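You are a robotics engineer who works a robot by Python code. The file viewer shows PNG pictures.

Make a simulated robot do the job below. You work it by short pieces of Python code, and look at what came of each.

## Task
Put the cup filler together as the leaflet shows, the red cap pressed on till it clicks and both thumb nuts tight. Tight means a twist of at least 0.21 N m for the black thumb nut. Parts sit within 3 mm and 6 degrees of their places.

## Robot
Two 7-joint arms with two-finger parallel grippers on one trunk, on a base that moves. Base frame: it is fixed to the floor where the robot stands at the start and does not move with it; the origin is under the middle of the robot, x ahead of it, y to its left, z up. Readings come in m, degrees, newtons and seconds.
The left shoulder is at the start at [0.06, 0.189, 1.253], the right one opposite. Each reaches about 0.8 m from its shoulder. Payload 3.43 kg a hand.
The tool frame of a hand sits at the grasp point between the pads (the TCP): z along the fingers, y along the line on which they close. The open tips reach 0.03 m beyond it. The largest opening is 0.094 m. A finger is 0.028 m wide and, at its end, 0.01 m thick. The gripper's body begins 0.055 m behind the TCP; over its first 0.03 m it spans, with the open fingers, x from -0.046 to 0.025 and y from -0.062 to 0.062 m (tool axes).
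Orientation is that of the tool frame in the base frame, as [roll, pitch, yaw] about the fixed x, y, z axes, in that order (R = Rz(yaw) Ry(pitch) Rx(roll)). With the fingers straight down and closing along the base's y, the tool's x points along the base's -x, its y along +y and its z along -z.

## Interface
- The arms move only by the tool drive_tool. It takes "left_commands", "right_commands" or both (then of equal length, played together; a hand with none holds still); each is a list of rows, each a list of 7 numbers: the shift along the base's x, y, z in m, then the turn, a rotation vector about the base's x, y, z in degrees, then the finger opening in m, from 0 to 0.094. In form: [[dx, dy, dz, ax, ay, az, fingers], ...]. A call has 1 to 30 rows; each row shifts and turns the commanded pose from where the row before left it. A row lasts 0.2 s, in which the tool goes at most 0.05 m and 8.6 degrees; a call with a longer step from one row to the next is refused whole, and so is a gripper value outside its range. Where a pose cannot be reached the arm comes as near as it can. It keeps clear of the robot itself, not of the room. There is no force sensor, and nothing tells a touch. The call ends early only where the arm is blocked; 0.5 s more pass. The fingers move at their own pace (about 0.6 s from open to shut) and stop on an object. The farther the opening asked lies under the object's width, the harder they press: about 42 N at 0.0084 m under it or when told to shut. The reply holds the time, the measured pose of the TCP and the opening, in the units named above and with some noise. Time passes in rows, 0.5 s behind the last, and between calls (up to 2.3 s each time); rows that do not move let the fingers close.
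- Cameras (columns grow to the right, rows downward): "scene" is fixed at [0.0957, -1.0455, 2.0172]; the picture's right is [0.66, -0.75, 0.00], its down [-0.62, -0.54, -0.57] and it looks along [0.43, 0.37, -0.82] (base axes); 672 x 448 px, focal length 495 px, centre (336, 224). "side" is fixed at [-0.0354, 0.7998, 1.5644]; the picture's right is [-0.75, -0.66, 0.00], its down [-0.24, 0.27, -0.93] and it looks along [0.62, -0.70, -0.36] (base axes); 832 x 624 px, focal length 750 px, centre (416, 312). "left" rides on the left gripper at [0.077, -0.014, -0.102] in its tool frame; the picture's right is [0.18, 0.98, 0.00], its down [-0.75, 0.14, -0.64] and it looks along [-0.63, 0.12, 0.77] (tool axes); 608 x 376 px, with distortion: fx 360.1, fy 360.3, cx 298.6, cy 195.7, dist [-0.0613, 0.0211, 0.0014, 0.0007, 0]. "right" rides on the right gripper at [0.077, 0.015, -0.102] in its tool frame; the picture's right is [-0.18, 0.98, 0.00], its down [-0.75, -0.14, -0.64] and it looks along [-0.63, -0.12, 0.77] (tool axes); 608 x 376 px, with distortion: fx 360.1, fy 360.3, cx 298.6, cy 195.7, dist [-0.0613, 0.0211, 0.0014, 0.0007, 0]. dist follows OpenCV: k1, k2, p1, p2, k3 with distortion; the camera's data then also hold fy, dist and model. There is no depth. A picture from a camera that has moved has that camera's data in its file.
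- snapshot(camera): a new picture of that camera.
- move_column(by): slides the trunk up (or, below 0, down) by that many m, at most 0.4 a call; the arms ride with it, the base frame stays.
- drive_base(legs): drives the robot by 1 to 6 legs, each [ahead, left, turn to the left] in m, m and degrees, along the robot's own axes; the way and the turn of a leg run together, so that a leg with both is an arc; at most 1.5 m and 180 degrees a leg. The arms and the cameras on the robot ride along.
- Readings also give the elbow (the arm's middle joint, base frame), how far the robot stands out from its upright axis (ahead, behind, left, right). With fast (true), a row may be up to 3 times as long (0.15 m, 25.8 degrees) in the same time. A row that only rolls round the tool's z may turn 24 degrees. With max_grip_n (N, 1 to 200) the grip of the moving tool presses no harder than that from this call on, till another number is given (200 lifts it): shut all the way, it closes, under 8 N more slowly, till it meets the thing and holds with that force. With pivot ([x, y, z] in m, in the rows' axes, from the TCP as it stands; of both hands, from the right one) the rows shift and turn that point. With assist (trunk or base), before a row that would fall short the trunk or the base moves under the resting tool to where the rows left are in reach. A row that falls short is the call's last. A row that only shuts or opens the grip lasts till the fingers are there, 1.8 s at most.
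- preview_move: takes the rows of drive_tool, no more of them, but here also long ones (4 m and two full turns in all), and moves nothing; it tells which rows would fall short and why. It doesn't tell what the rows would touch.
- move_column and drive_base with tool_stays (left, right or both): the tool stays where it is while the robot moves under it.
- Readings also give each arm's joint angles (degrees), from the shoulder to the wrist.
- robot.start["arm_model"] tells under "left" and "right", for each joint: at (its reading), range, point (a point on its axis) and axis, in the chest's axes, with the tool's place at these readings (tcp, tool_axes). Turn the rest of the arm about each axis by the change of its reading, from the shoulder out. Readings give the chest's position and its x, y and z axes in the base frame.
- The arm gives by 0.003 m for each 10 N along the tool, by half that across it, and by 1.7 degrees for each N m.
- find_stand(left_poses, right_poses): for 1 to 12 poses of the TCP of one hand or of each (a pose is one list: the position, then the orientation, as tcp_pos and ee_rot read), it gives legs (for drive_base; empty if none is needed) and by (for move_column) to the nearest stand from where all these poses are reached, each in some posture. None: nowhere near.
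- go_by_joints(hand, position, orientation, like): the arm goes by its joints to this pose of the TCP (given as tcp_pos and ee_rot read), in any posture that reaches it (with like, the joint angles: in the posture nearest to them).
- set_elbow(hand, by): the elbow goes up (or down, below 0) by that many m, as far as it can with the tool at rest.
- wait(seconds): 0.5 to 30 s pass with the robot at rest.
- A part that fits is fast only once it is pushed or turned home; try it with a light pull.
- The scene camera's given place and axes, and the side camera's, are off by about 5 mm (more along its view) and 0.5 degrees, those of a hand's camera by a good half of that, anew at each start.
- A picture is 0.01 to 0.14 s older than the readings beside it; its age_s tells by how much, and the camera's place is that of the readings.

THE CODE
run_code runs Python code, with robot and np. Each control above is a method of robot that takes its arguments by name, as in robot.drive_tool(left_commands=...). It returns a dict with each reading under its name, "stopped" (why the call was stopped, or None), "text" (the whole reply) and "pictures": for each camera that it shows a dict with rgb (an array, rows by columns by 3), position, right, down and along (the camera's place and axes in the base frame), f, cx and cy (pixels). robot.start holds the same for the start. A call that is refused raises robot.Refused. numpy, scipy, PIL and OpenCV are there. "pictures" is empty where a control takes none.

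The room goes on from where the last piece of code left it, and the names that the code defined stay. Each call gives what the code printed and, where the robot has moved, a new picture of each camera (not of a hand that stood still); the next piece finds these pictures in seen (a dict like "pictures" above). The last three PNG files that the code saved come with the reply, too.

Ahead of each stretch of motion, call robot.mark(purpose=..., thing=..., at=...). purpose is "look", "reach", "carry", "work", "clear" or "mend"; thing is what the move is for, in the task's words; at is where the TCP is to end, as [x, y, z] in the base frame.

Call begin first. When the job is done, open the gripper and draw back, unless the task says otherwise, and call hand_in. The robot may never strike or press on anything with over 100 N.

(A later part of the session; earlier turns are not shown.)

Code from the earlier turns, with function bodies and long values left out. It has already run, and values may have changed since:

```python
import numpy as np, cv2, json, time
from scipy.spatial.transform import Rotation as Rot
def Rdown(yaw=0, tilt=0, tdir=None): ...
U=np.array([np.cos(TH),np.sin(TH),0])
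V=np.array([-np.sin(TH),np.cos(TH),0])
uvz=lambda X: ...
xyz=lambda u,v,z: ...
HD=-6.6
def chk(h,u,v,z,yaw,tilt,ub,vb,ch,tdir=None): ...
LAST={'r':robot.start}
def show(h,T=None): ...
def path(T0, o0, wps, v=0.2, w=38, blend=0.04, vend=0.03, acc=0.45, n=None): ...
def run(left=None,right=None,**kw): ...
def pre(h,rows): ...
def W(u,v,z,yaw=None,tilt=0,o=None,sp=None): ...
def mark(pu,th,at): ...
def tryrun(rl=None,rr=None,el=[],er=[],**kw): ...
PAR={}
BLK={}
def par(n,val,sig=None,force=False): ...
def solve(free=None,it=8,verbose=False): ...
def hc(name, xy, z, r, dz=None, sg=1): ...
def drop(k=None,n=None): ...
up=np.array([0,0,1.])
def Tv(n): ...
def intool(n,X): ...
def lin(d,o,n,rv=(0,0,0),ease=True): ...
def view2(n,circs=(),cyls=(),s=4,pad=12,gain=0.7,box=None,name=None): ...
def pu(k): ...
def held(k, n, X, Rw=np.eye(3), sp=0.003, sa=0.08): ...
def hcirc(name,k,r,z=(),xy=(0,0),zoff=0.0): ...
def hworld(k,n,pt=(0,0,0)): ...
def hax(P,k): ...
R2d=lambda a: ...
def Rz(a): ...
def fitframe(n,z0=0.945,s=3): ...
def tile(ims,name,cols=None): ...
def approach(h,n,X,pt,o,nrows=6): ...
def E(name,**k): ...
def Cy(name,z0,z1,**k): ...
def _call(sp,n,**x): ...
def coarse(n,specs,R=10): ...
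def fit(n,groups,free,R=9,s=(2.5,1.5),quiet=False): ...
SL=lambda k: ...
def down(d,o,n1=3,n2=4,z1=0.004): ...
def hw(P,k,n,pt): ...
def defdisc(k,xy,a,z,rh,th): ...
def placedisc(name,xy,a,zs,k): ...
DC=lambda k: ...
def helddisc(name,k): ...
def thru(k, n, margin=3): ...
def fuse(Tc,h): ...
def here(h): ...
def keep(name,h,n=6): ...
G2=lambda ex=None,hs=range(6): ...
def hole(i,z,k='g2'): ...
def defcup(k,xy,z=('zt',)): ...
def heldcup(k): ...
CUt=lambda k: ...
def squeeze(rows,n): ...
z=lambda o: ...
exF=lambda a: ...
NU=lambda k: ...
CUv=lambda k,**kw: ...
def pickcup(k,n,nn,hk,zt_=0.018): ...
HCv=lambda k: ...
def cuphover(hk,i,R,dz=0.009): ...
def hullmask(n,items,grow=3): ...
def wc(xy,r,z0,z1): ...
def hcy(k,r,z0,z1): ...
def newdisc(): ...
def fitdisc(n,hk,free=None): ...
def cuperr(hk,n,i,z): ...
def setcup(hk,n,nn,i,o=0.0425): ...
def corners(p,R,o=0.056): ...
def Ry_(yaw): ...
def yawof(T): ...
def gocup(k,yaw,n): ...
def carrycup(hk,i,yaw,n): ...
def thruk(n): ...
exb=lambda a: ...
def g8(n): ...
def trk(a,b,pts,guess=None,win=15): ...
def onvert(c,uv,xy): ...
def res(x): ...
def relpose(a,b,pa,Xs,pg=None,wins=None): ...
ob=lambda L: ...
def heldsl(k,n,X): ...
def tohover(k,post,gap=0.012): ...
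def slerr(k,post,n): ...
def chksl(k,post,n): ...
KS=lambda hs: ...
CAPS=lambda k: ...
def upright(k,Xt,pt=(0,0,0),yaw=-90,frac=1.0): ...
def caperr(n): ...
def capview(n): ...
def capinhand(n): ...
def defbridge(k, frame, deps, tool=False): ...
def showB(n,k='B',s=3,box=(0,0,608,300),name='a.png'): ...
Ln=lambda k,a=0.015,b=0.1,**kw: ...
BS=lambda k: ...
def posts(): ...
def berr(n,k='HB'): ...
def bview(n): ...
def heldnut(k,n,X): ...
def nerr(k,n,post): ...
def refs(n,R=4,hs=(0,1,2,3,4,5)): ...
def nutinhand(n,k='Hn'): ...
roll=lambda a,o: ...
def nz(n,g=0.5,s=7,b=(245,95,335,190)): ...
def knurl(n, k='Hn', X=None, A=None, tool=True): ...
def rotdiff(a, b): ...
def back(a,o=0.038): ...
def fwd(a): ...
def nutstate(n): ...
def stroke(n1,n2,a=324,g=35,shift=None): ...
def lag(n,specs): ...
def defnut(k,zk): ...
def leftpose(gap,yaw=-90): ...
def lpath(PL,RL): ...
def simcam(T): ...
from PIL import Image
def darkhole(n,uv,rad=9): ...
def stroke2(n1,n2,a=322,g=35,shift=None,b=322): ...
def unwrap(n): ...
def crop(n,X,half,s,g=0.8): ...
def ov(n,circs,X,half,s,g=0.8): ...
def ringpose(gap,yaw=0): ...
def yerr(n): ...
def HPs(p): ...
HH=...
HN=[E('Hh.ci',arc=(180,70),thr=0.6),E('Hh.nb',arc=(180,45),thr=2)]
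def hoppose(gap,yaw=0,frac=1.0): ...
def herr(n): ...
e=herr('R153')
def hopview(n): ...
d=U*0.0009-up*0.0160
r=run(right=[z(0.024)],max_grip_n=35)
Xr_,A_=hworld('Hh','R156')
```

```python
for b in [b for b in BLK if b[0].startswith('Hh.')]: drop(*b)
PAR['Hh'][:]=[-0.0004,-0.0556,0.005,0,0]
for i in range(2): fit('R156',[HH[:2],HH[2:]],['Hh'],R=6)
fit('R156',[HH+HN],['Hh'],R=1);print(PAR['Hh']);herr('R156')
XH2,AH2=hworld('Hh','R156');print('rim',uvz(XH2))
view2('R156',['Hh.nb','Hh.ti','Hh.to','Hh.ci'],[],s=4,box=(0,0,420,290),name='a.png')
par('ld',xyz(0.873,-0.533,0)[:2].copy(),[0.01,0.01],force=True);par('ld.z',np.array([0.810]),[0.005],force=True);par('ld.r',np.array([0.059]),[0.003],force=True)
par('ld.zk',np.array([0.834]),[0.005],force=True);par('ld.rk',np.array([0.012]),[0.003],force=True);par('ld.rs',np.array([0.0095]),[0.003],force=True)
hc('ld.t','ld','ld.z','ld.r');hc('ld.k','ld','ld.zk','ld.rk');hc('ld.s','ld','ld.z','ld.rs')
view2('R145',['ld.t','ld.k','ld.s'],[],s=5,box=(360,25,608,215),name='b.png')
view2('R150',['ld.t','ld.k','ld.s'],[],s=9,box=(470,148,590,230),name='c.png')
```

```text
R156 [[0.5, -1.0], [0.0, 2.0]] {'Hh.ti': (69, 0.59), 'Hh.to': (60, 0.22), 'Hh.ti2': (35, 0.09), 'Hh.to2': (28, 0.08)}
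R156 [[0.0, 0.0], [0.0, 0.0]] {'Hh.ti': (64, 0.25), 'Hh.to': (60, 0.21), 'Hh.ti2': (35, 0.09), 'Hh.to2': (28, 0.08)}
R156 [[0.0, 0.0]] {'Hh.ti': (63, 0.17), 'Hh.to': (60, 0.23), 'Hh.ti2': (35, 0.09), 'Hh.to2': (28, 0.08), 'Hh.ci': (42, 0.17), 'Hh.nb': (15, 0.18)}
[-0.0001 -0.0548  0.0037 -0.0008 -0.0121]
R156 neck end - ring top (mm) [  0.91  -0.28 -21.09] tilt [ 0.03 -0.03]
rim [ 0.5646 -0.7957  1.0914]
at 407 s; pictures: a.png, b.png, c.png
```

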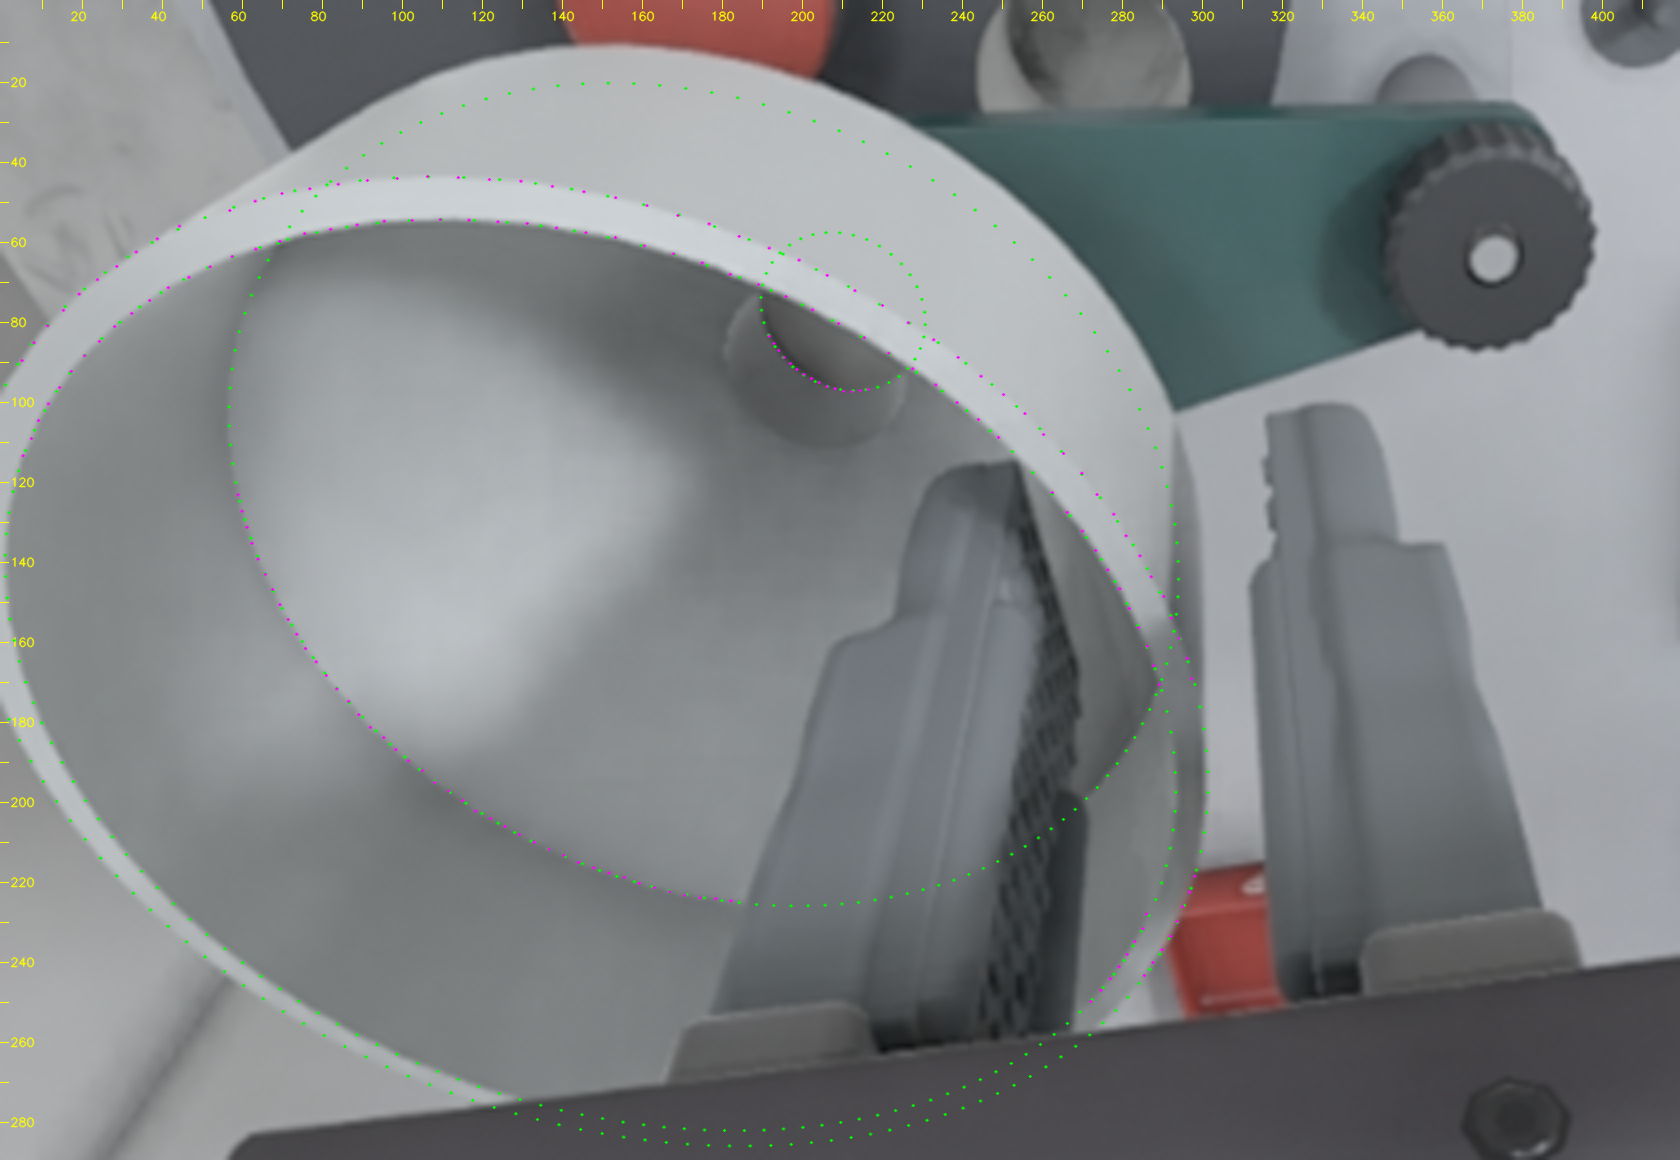

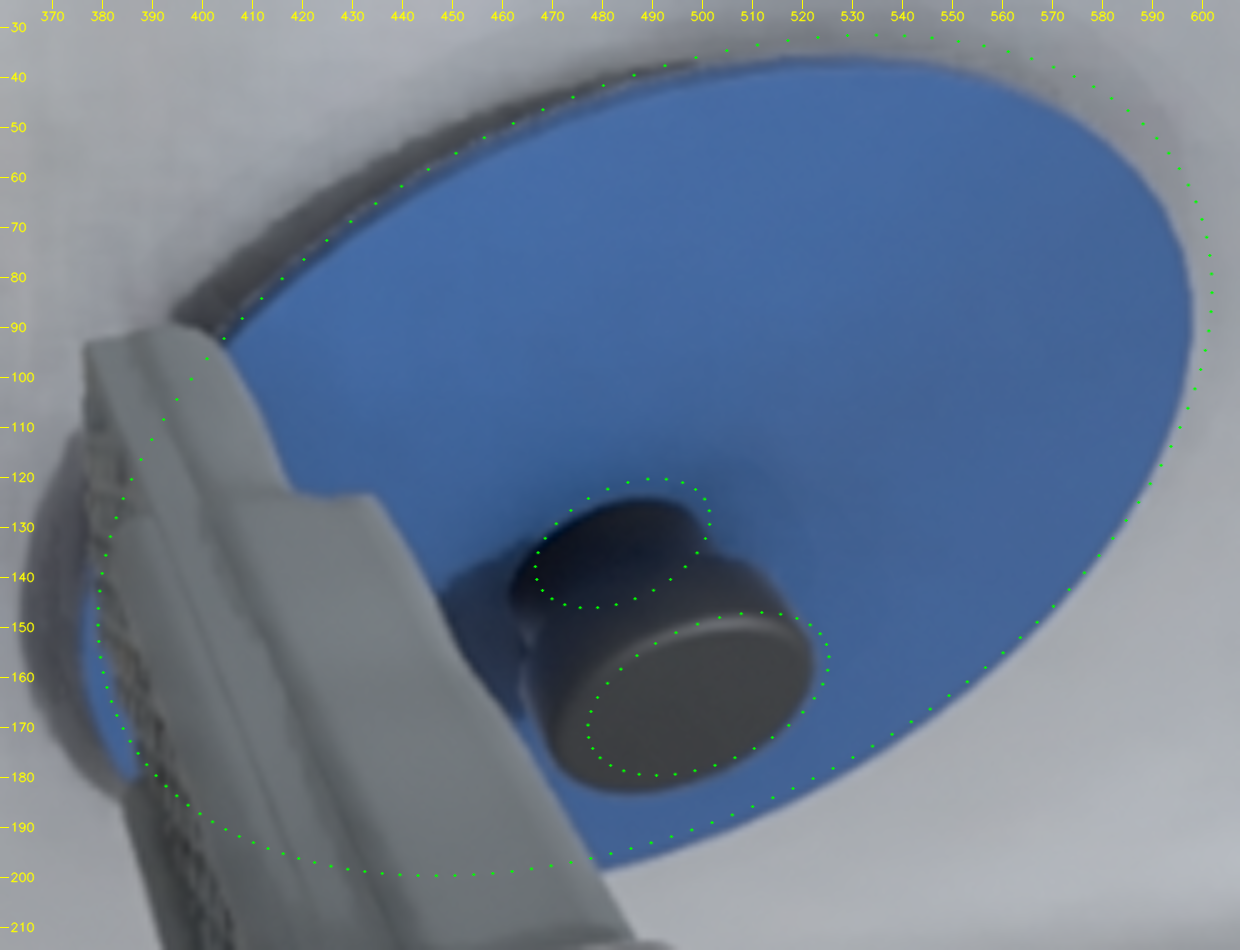

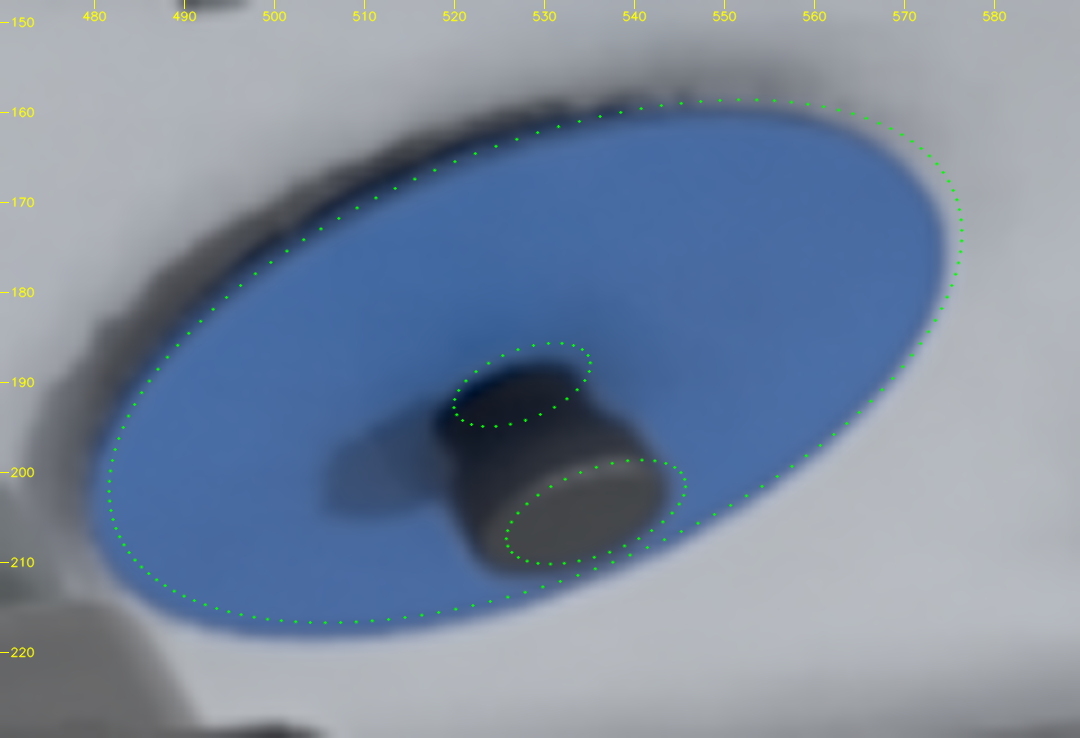

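```python
par('H2',XH2[:2].copy(),[0.0006,0.0006],force=True);par('H2.z',np.array([XH2[2]]),[0.0006],force=True)
par('H2.zci',XH2[2]+PAR['hp.nci'],[0.0006],force=True)
hc('H2.ti','H2','H2.z','hp.ri');hc('H2.to','H2','H2.z','hp.ro');hc('H2.cb','H2','H2.zci','hp.ro')
PAR['ld'][:]=xyz(0.8745,-0.5365,0)[:2]
LS=[E('ld.t',arc=(180,100),pol=1,thr=3)]
for n in ('R145','R150','R147','R153','R156','R146'):
    fit(n,[LS,[E('ld.k',arc=(180,70),thr=2)]],['ld','ld.z','ld.r','ld.zk','ld.rk'] if n!='R145' else ['ld'],R=4)
solve(['ld','ld.z','ld.r','ld.zk','ld.rk']+['vd.'+n for n in('R146','R153','R156')])
print(uvz(np.r_[PAR['ld'],PAR['ld.z']]),{k:PAR[k] for k in PAR if k.startswith('ld.')})
view2('R145',['ld.t','ld.k','ld.s'],[],s=5,box=(360,25,608,215),name='b.png')
view2('R146',['ld.t','ld.k','ld.s'],[],s=5,box=(380,35,608,235),name='c.png')
Image.fromarray(np.hstack([crop('D7',np.r_[PAR['ld'],0.815],35,12),crop('L23',np.r_[PAR['ld'],0.815],35,12)])).save('d.png')
```

```text
R145 [[4.0, 1.5], [2.5, 1.0]] {'ld.t': (48, 0.61), 'ld.k': (25, 0.87)}
R150 [[0.0, 0.5], [0.0, 2.0]] {'ld.t': (49, 0.09), 'ld.k': (7, 1.24)}
R147 [[0.5, 0.5], [1.5, 4.0]] {'ld.t': (65, 0.52), 'ld.k': (9, 0.32)}
R153 [[0.5, 0.5], [0.5, 0.0]] {'ld.t': (59, 0.27), 'ld.k': (9, 0.2)}
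R156 [[0.5, 0.0], [0.5, 0.0]] {'ld.t': (35, 0.28), 'ld.k': (9, 0.19)}
R146 [[2.0, 1.0], [1.5, 1.5]] {'ld.t': (34, 0.52), 'ld.k': (26, 0.57)}
[ 0.8753 -0.5349  0.8112] {'ld.z': array([0.8112]), 'ld.r': array([0.0594]), 'ld.zk': array([0.8339]), 'ld.rk': array([0.0127]), 'ld.rs': array([0.0095])}
at 407 s; pictures: b.png, c.png, d.png
```

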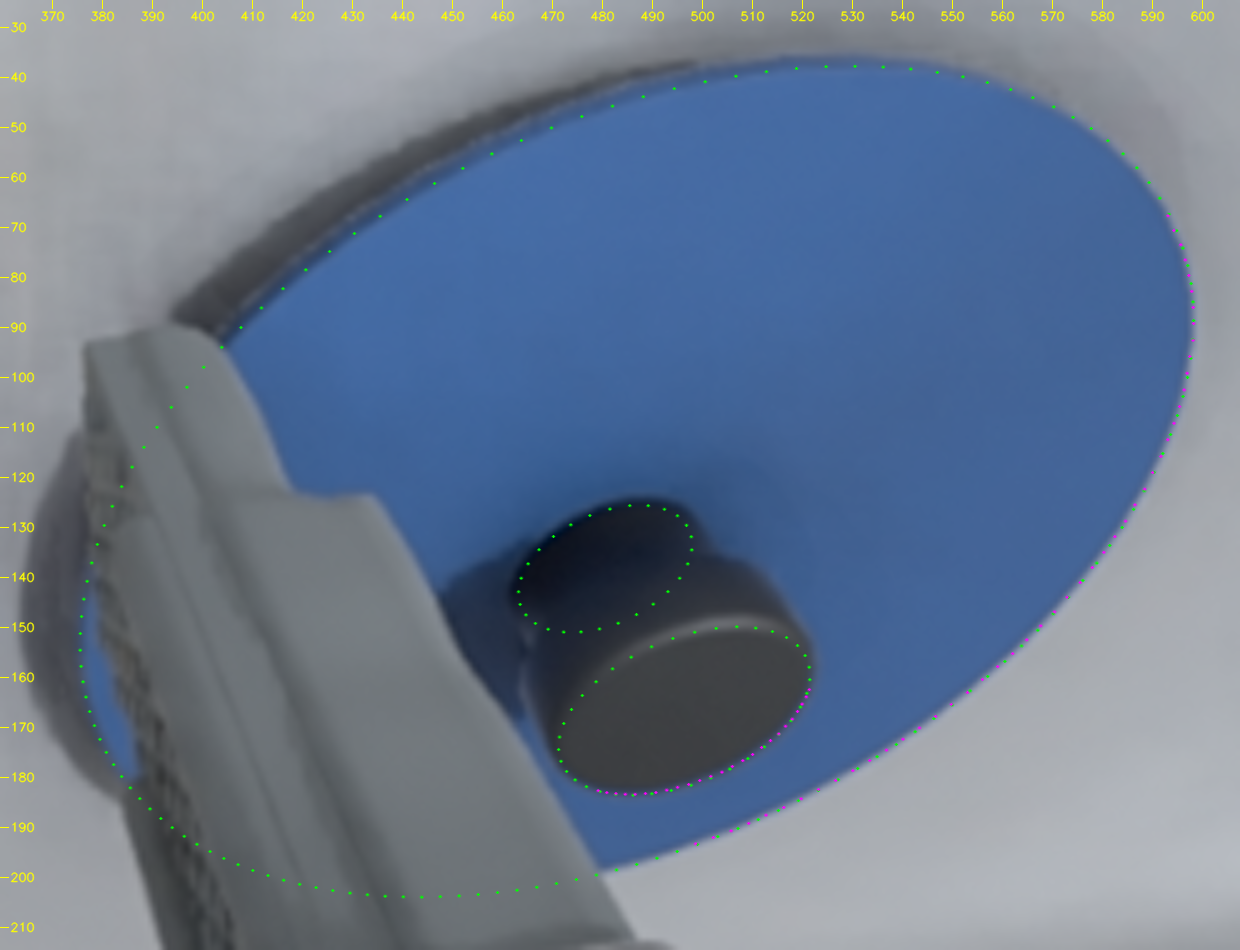

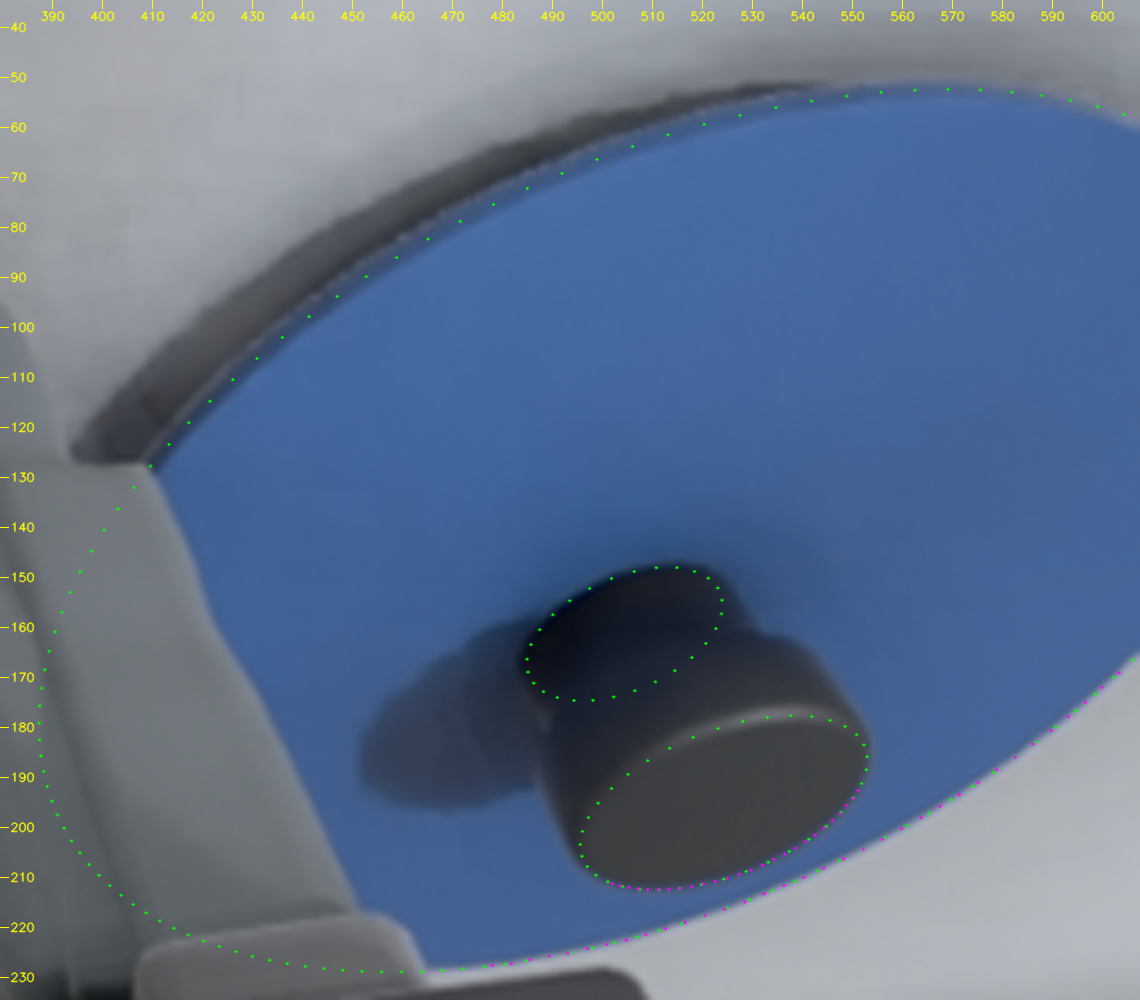

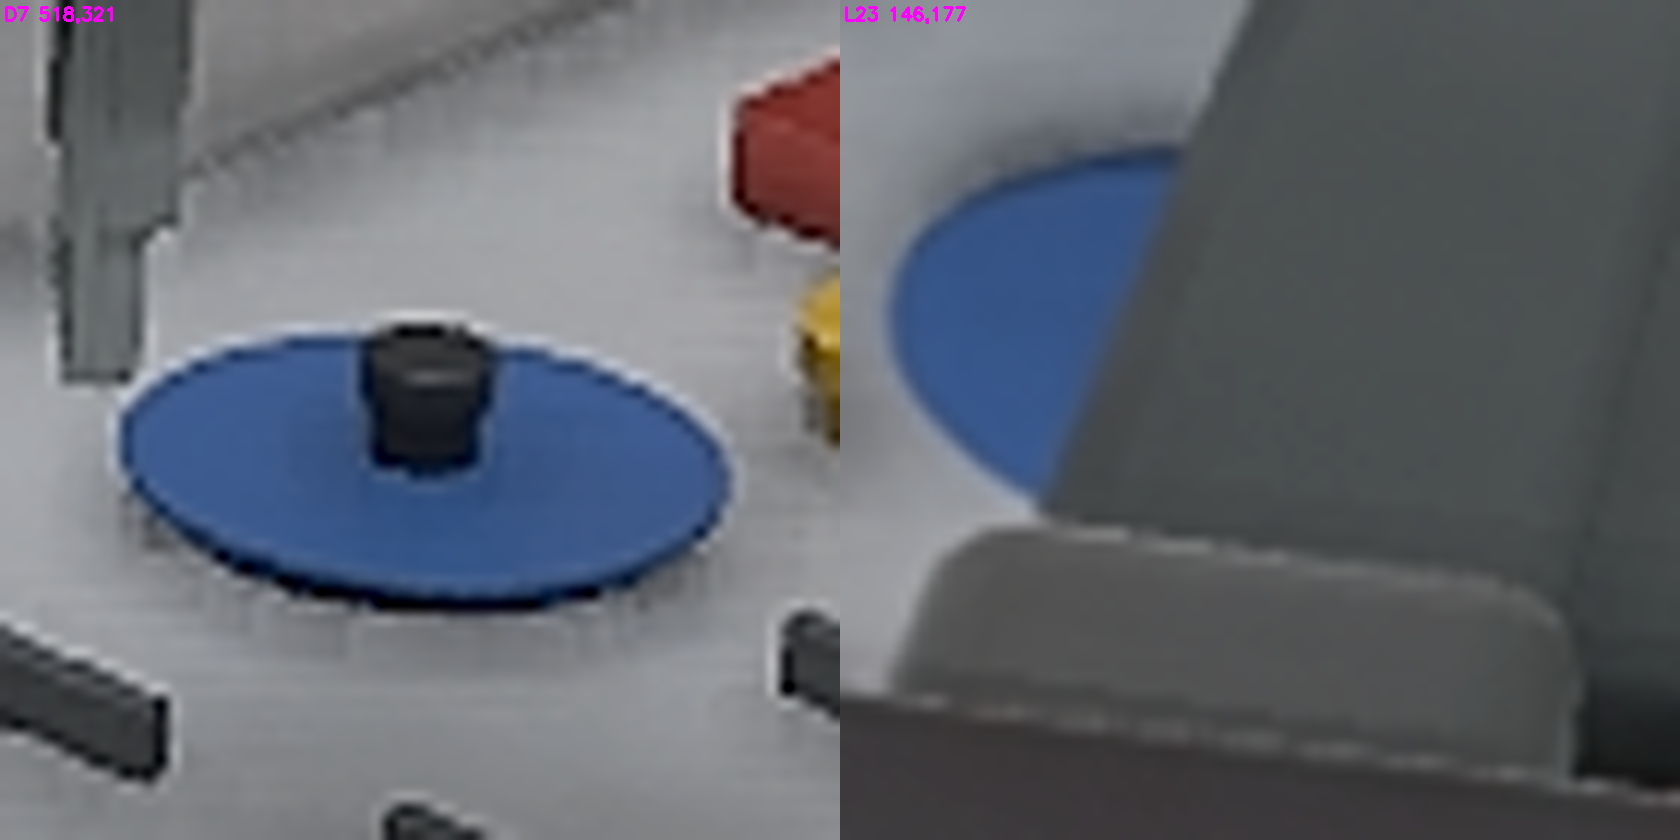

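```python
TL=18
Rg=Rdown(0+HD,TL);Xk=np.r_[PAR['ld'],0.829];Xg=Xk-Rg[:,2]*0.0178;Xh=Xg-Rg[:,2]*0.03
print(uvz(Xg),uvz(Xh),'lowest corner',Xg[2]-0.03*np.cos(np.radians(TL))-0.013*np.sin(np.radians(TL)))
for a in [(*uvz(Xg),0,TL),(*uvz(Xh),0,TL),(0.79,-0.55,0.925,0,TL),(0.69,-0.62,1.07,0,TL),(0.635,-0.69,1.155,0,TL),(0.58,-0.77,1.17,0,TL),(0.559,-0.7957,1.13,0,TL)]:
    print(np.round(a,3),chk('right',*a,0.241,-0.296,1.2367))
T=here('right');p0=T[:3,3]
rows=path(T,0.024,[(p0+up*0.042,None,0.024,0.10),W(0.61,-0.675,1.132,0,4,0.034),W(0.70,-0.59,1.05,0,12,0.046),W(0.80,-0.545,0.925,0,TL,0.046),(Xh,Rg,0.046)],v=0.2,w=30,blend=0.015)
print(len(rows),pre('right',rows));print(np.round(np.array(rows)[:5,:3]*1e3,1))
```

```text
[ 0.8698 -0.5349  0.8459] [ 0.8606 -0.5349  0.8745] lowest corner 0.8133798895743248
[ 0.87  -0.535  0.846  0.    18.   ] ([6, 77, 17, 47, 5, 21, -10], np.float64(0.0), 'elb', array([ 0.61, -0.51,  1.23]), 'wr', array([ 0.81, -0.53,  1.04]))
[ 0.861 -0.535  0.874  0.    18.   ] ([6, 69, 20, 53, 6, 20, -11], np.float64(0.0), 'elb', array([ 0.61, -0.51,  1.26]), 'wr', array([ 0.8 , -0.53,  1.07]))
[ 0.79  -0.55   0.925  0.    18.   ] ([9, 44, 38, 70, 15, 11, -23], np.float64(0.0), 'elb', array([ 0.57, -0.53,  1.34]), 'wr', array([ 0.73, -0.55,  1.12]))
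[ 0.69 -0.62  1.07  0.   18.  ] ([23, 9, 42, 94, 21, 19, -42], np.float64(0.0), 'elb', array([ 0.46, -0.55,  1.47]), 'wr', array([ 0.63, -0.62,  1.26]))
[ 0.635 -0.69   1.155  0.    18.   ] ([37, 3, 29, 102, 20, 33, -53], np.float64(0.0), 'elb', array([ 0.4 , -0.56,  1.51]), 'wr', array([ 0.57, -0.69,  1.35]))
[ 0.58 -0.77  1.17  0.   18.  ] ([53, 5, 27, 97, 22, 41, -68], np.float64(0.0), 'elb', array([ 0.38, -0.59,  1.51]), 'wr', array([ 0.52, -0.77,  1.36]))
[ 0.559 -0.796  1.13   0.    18.   ] ([58, 8, 33, 94, 25, 38, -77], np.float64(0.0), 'elb', array([ 0.38, -0.61,  1.49]), 'wr', array([ 0.5 , -0.8 ,  1.32]))
16 every row is in reach
[[  0.    0.   17.5]
 [  1.    1.2  17.6]
 [ 11.1  13.    5.5]
 [ 24.1  28.2  -2.7]
 [ 25.3  25.3 -10.1]]
at 407 s; pictures: scene, side
```

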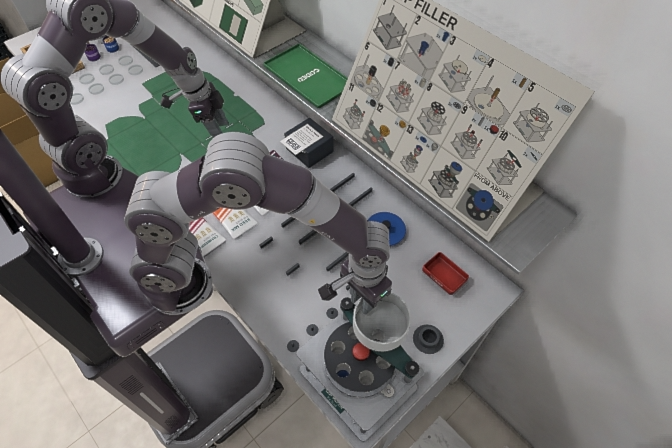

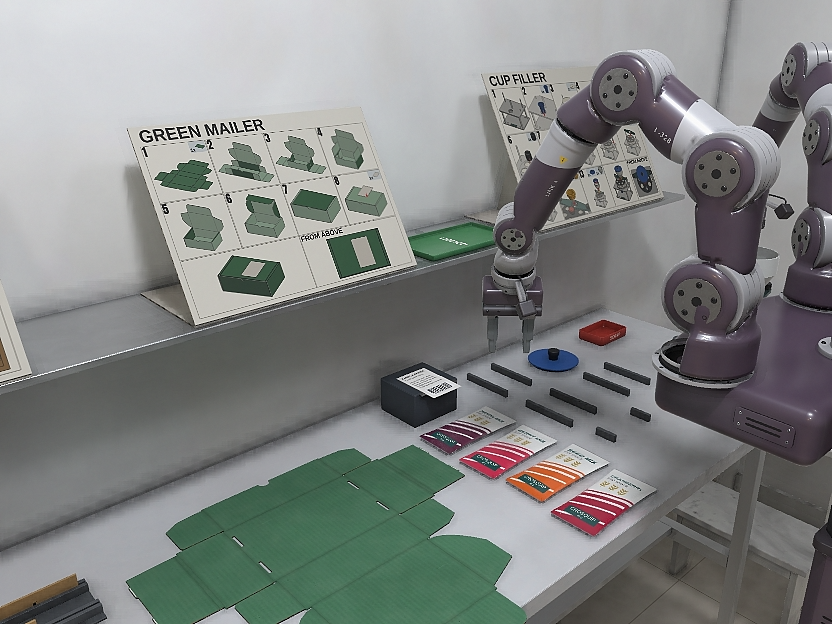

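```python
TL=20
Rg=Rdown(0+HD,TL);Xk=np.r_[PAR['ld'],0.829];Xg=Xk-Rg[:,2]*0.0185;Xh=Xg-Rg[:,2]*0.026
print(uvz(Xg),uvz(Xh),'lowest corner',Xg[2]-0.03*np.cos(np.radians(TL))-0.013*np.sin(np.radians(TL)))
rows=path(T,0.024,[(p0+up*0.048,None,0.024,0.085),W(0.61,-0.675,1.136,0,3,0.034),W(0.69,-0.595,1.045,0,8,0.046),W(0.782,-0.548,0.915,0,14,0.046),(Xh,Rg,0.046)],v=0.2,w=30,blend=0.012)
print(len(rows),np.round(np.array(rows)[:5,:3]*1e3,1))
mark('reach','blue lid (by its knob)',Xg)
tryrun(None,rows);print(LAST['r']['stopped'])
keep('R157','right')
view2('R157',['ld.t','ld.k','ld.s'],[],s=3,box=(60,0,540,290),name='a.png')
```

```text
[ 0.869  -0.5349  0.8464] [ 0.8601 -0.5349  0.8708] lowest corner 0.8137472729977283
17 [[ 0.   0.  15.7]
 [ 0.   0.  16.4]
 [ 2.1  2.5 12.8]
 [14.7 17.2  0.5]
 [24.5 28.7 -3.7]]
right uvz [ 0.858  -0.5339  0.8712] rot [  0.05 -20.27  -0.08] open 0.0458 q [5.3, 66.2, 24.5, 53.3, 7.9, 15.9, -13.4] chest [0.2061, -0.3183, 1.2364]
None
at 411 s; pictures: scene, right, side, a.png
```

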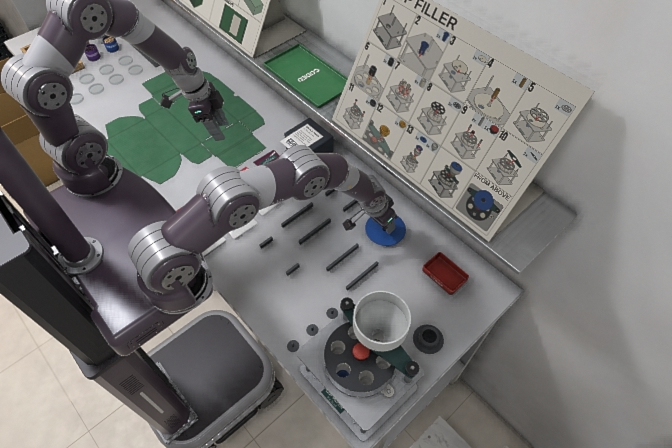

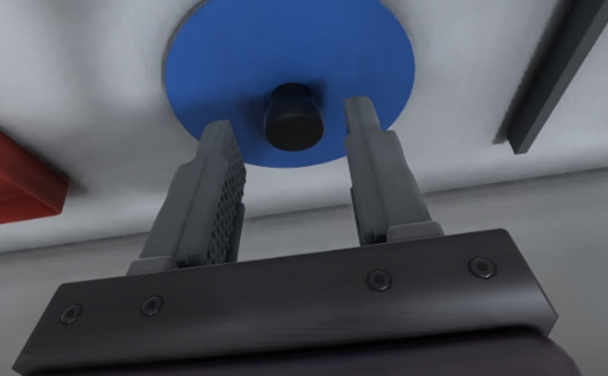

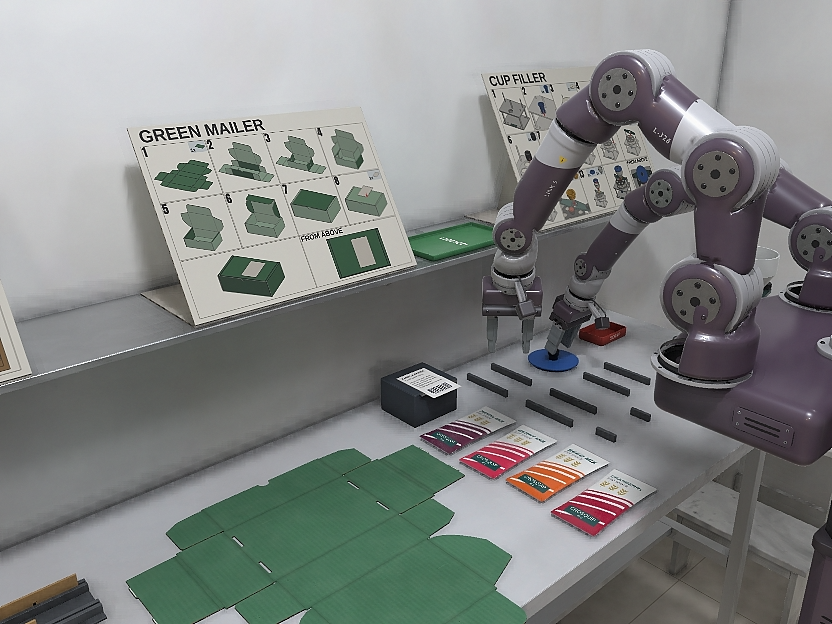

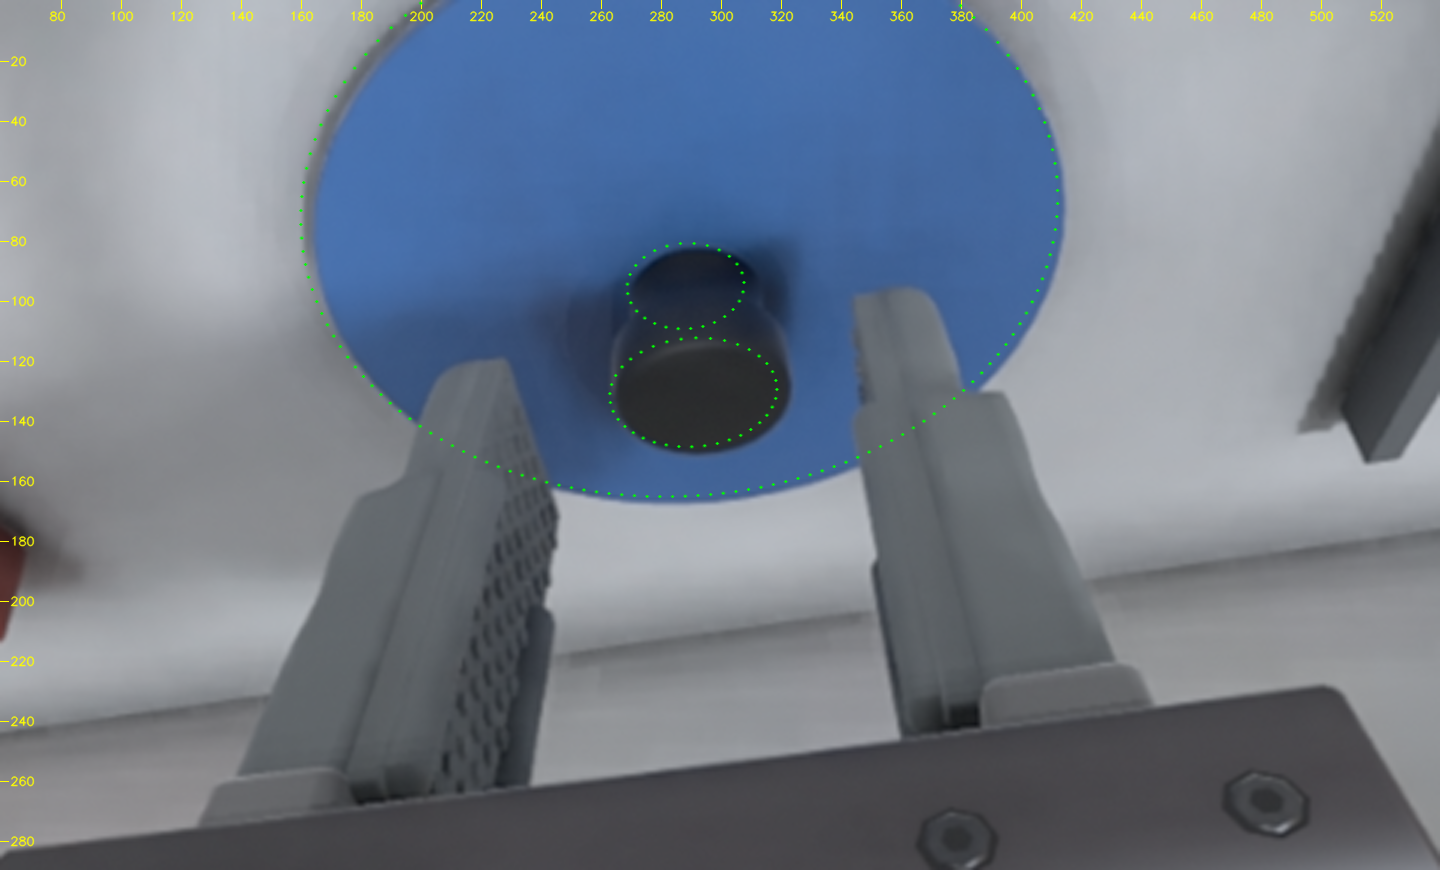

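```python
fit('R157',[[E('ld.t',arc=(180,110),pol=1,thr=3),E('ld.k',arc=(180,75),thr=2)]],['vd.R157'],R=5)
solve(['ld','ld.z','ld.r','ld.zk','ld.rk']+['vd.'+n for n in('R145','R146','R153','R156','R157')])
fit('R157',[[E('ld.t',arc=(180,110),pol=1,thr=3),E('ld.k',arc=(180,75),thr=2),E('ld.s',arc=(0,60),thr=2)]],['ld','ld.z','ld.r','ld.zk','ld.rk','ld.rs','vd.R157','vd.R145','vd.R146'],R=1)
print(uvz(np.r_[PAR['ld'],PAR['ld.z']]),{k:PAR[k] for k in PAR if k.startswith('ld.')},PAR['vd.R157'])
print(intool('R157',np.r_[PAR['ld'],PAR['ld.zk']-0.005]))
view2('R157',['ld.t','ld.k','ld.s'],[],s=5,box=(140,0,440,190),name='a.png')
```

```text
R157 [[2.5, 2.5]] {'ld.t': (63, 0.31), 'ld.k': (35, 0.15)}
R157 [[0.0, 0.0]] {'ld.t': (63, 0.23), 'ld.k': (35, 0.13), 'ld.s': (23, 0.07)}
[ 0.8767 -0.534   0.8104] {'ld.z': array([0.8104]), 'ld.r': array([0.0597]), 'ld.zk': array([0.833]), 'ld.rk': array([0.0128]), 'ld.rs': array([0.0107])} [ 0.0012 -0.0002  0.0004 -0.      0.0009  0.    ]
[-0.0038  0.0001  0.0466]
at 411 s; pictures: a.png
```

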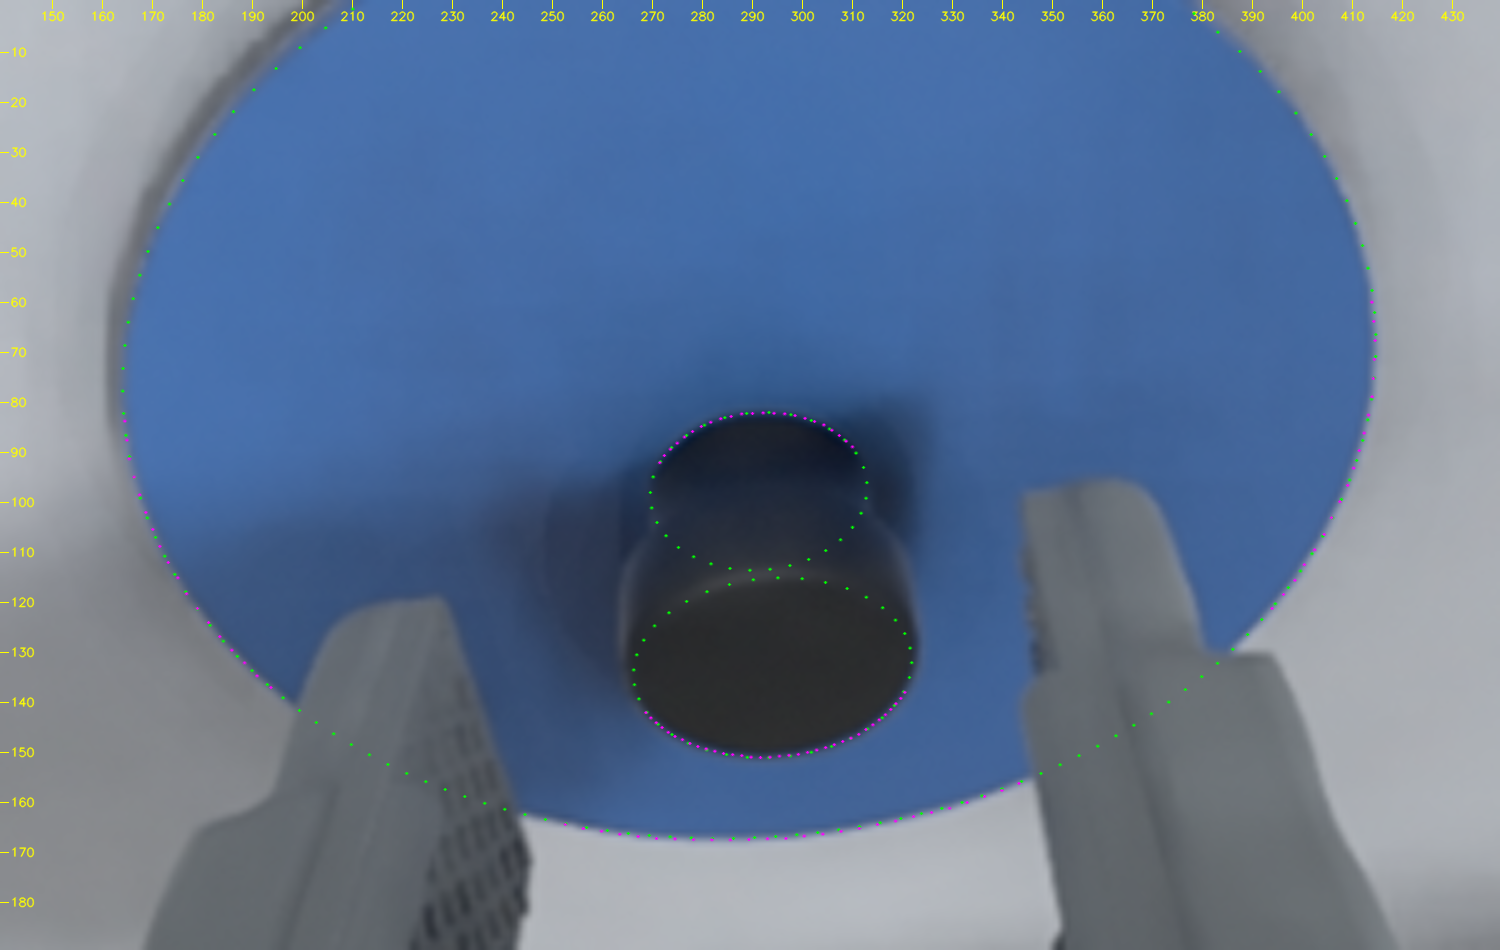

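```python
Xk=np.r_[PAR['ld'],PAR['ld.zk']-0.005]
q=intool('R157',Xk);d=Tv('R157')[:3,:3]@(q-np.array([0.0,0,0.0187]));print(d*1e3)
rows=lin(d,0.040,4)+[z(0.0)]
r=run(right=rows,max_grip_n=35);show('right');print(r['stopped'])
keep('R158','right');print(intool('R158',Xk))
XL=np.r_[PAR['ld'],PAR['ld.z']]
held('HL','R158',XL,np.eye(3),0.003,0.03)
par('ld.hk',PAR['ld.zk']-PAR['ld.z'],[0.0003],force=True)
hcirc('HL.t','HL','ld.r');hcirc('HL.k','HL','ld.rk','ld.hk');hcirc('HL.s','HL','ld.rs')
HLs=[E('HL.t',arc=(180,110),pol=1,thr=3),E('HL.k',arc=(180,60),thr=2),E('HL.s',arc=(0,55),thr=2)]
fit('R158',[HLs],['HL'],R=4);fit('R158',[HLs],['HL'],R=1);print(PAR['HL'])
view2('R158',['HL.t','HL.k','HL.s'],[],s=4,box=(110,0,470,230),name='a.png')
```

```text
[ 13.1399  -1.4283 -24.8348]
right uvz [ 0.8719 -0.5342  0.8457] rot [ -0.24 -20.3    0.08] open 0.0266 q [5.0, 75.1, 20.2, 45.9, 5.8, 18.6, -11.2] chest [0.2061, -0.3184, 1.2364]
None
[0.0017 0.0003 0.0183]
R158 [[-0.5, 2.5]] {'HL.t': (64, 0.08), 'HL.k': (29, 0.18), 'HL.s': (23, 0.1)}
R158 [[0.0, 0.0]] {'HL.t': (64, 0.08), 'HL.k': (29, 0.18), 'HL.s': (23, 0.1)}
[ 0.007   0.0001  0.0339 -0.0001 -0.0004]
at 414 s; pictures: scene, right, side, a.png
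```

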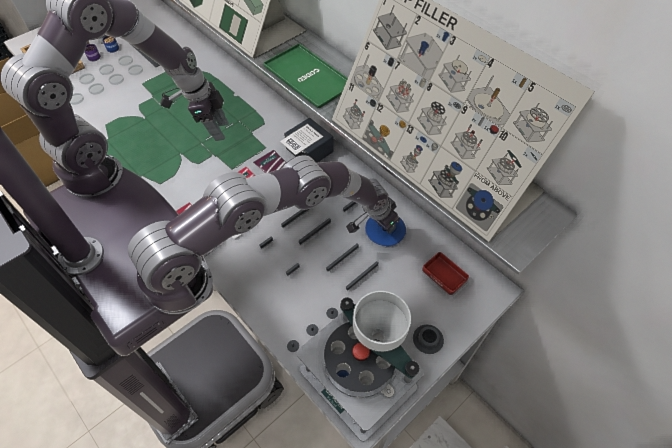

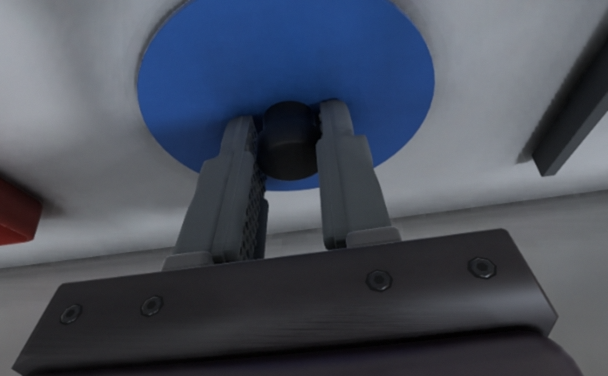

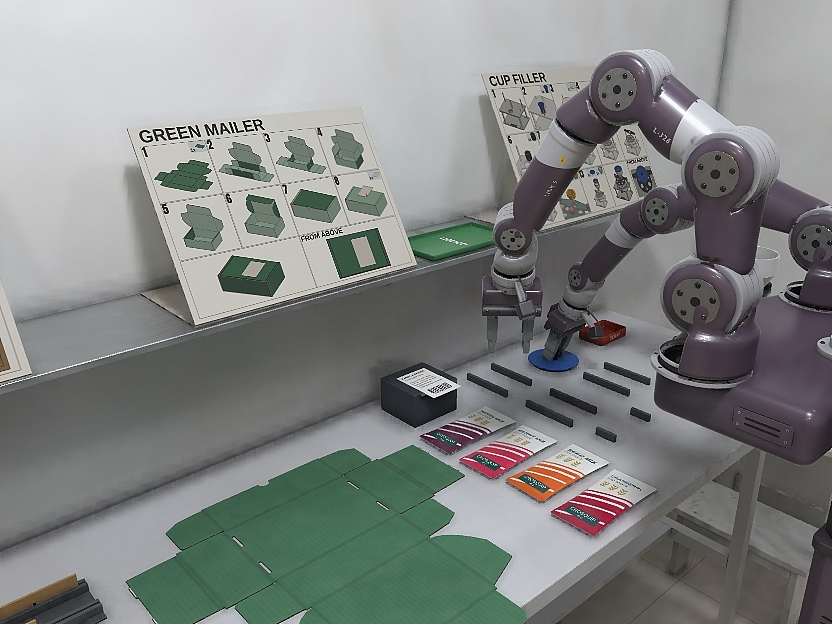

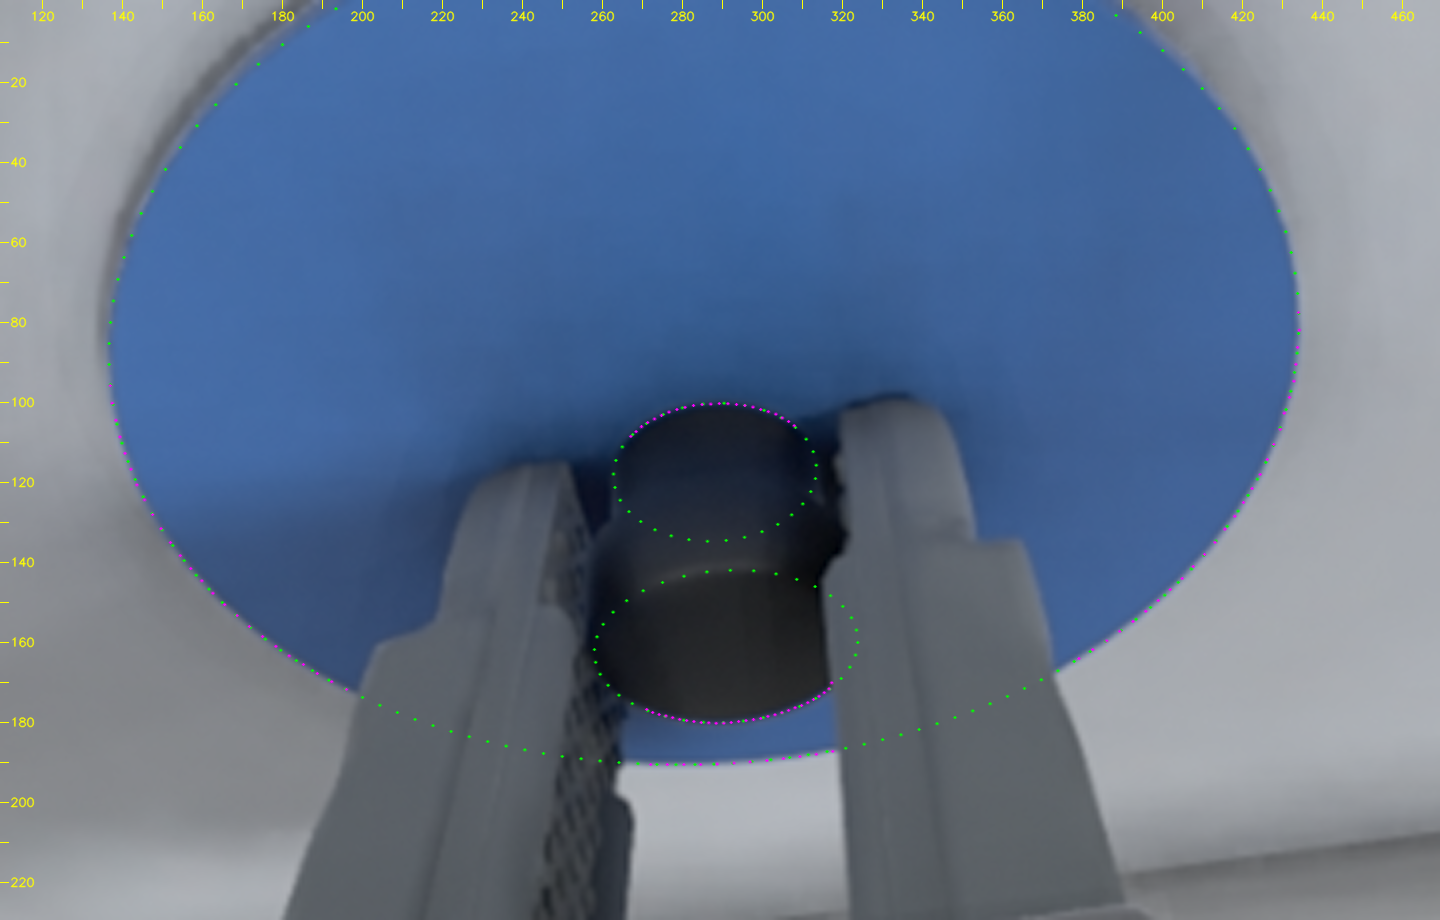

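```python
keep('S12','scene',10);keep('D8','side',8)
LB=-0.0111
def lidpose(gap,yaw=0):
    A=hax(PAR,'HL');R0=Rdown(yaw+HD,TL);ax=np.cross(R0@A[:,2],up);R=Rot.from_rotvec(ax).as_matrix()@R0
    return np.r_[PAR['H2'],PAR['H2.z'][0]+gap]-R@(PAR['HL'][:3]+A@np.array([0,0,LB])),R
def lerr(n):
    Xb,A=hworld('HL',n,(0,0,LB));e=uvz(Xb)-uvz(np.r_[PAR['H2'],PAR['H2.z']]);t=A[:,2]
    print(n,'lid underside - rim (mm)',np.round(e*1e3,2),'tilt',np.round(np.degrees([t@U,t@V]),2));return e
lerr('R158');Xh,Rh=lidpose(0.014);print(uvz(Xh))
T=here('right');p0=T[:3,3]
wps=[(p0+up*0.026-U*0.009,None,0.0),W(0.80,-0.555,0.925,0,TL,0.0),W(0.715,-0.625,1.07,0,TL,0.0),W(0.645,-0.695,1.162,0,TL,0.0),(xyz(0.585,-0.772,1.174),Rh,0.0),(Xh+up*0.012,Rh,0.0),(Xh,Rh,0.0)]
for w_ in wps[1:4]: print(chk('right',*uvz(w_[0]),0,TL,0.241,-0.296,1.2364))
rows=path(T,0.0,wps,v=0.19,w=30,blend=0.018);print(len(rows),pre('right',rows))
```

```text
R158 lid underside - rim (mm) [ 312.52  261.43 -290.97] tilt [-0.02  0.  ]
[ 0.5594 -0.7957  1.1507]
([9, 43, 42, 65, 18, 11, -26], np.float64(0.0), 'elb', array([ 0.57, -0.53,  1.33]), 'wr', array([ 0.73, -0.55,  1.12]))
([22, 13, 39, 91, 23, 19, -43], np.float64(0.0), 'elb', array([ 0.47, -0.55,  1.46]), 'wr', array([ 0.64, -0.62,  1.26]))
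([38, 3, 30, 100, 22, 34, -55], np.float64(0.0), 'elb', array([ 0.4 , -0.56,  1.51]), 'wr', array([ 0.57, -0.69,  1.35]))
17 every row is in reach
at 414 s; pictures: scene, side
```

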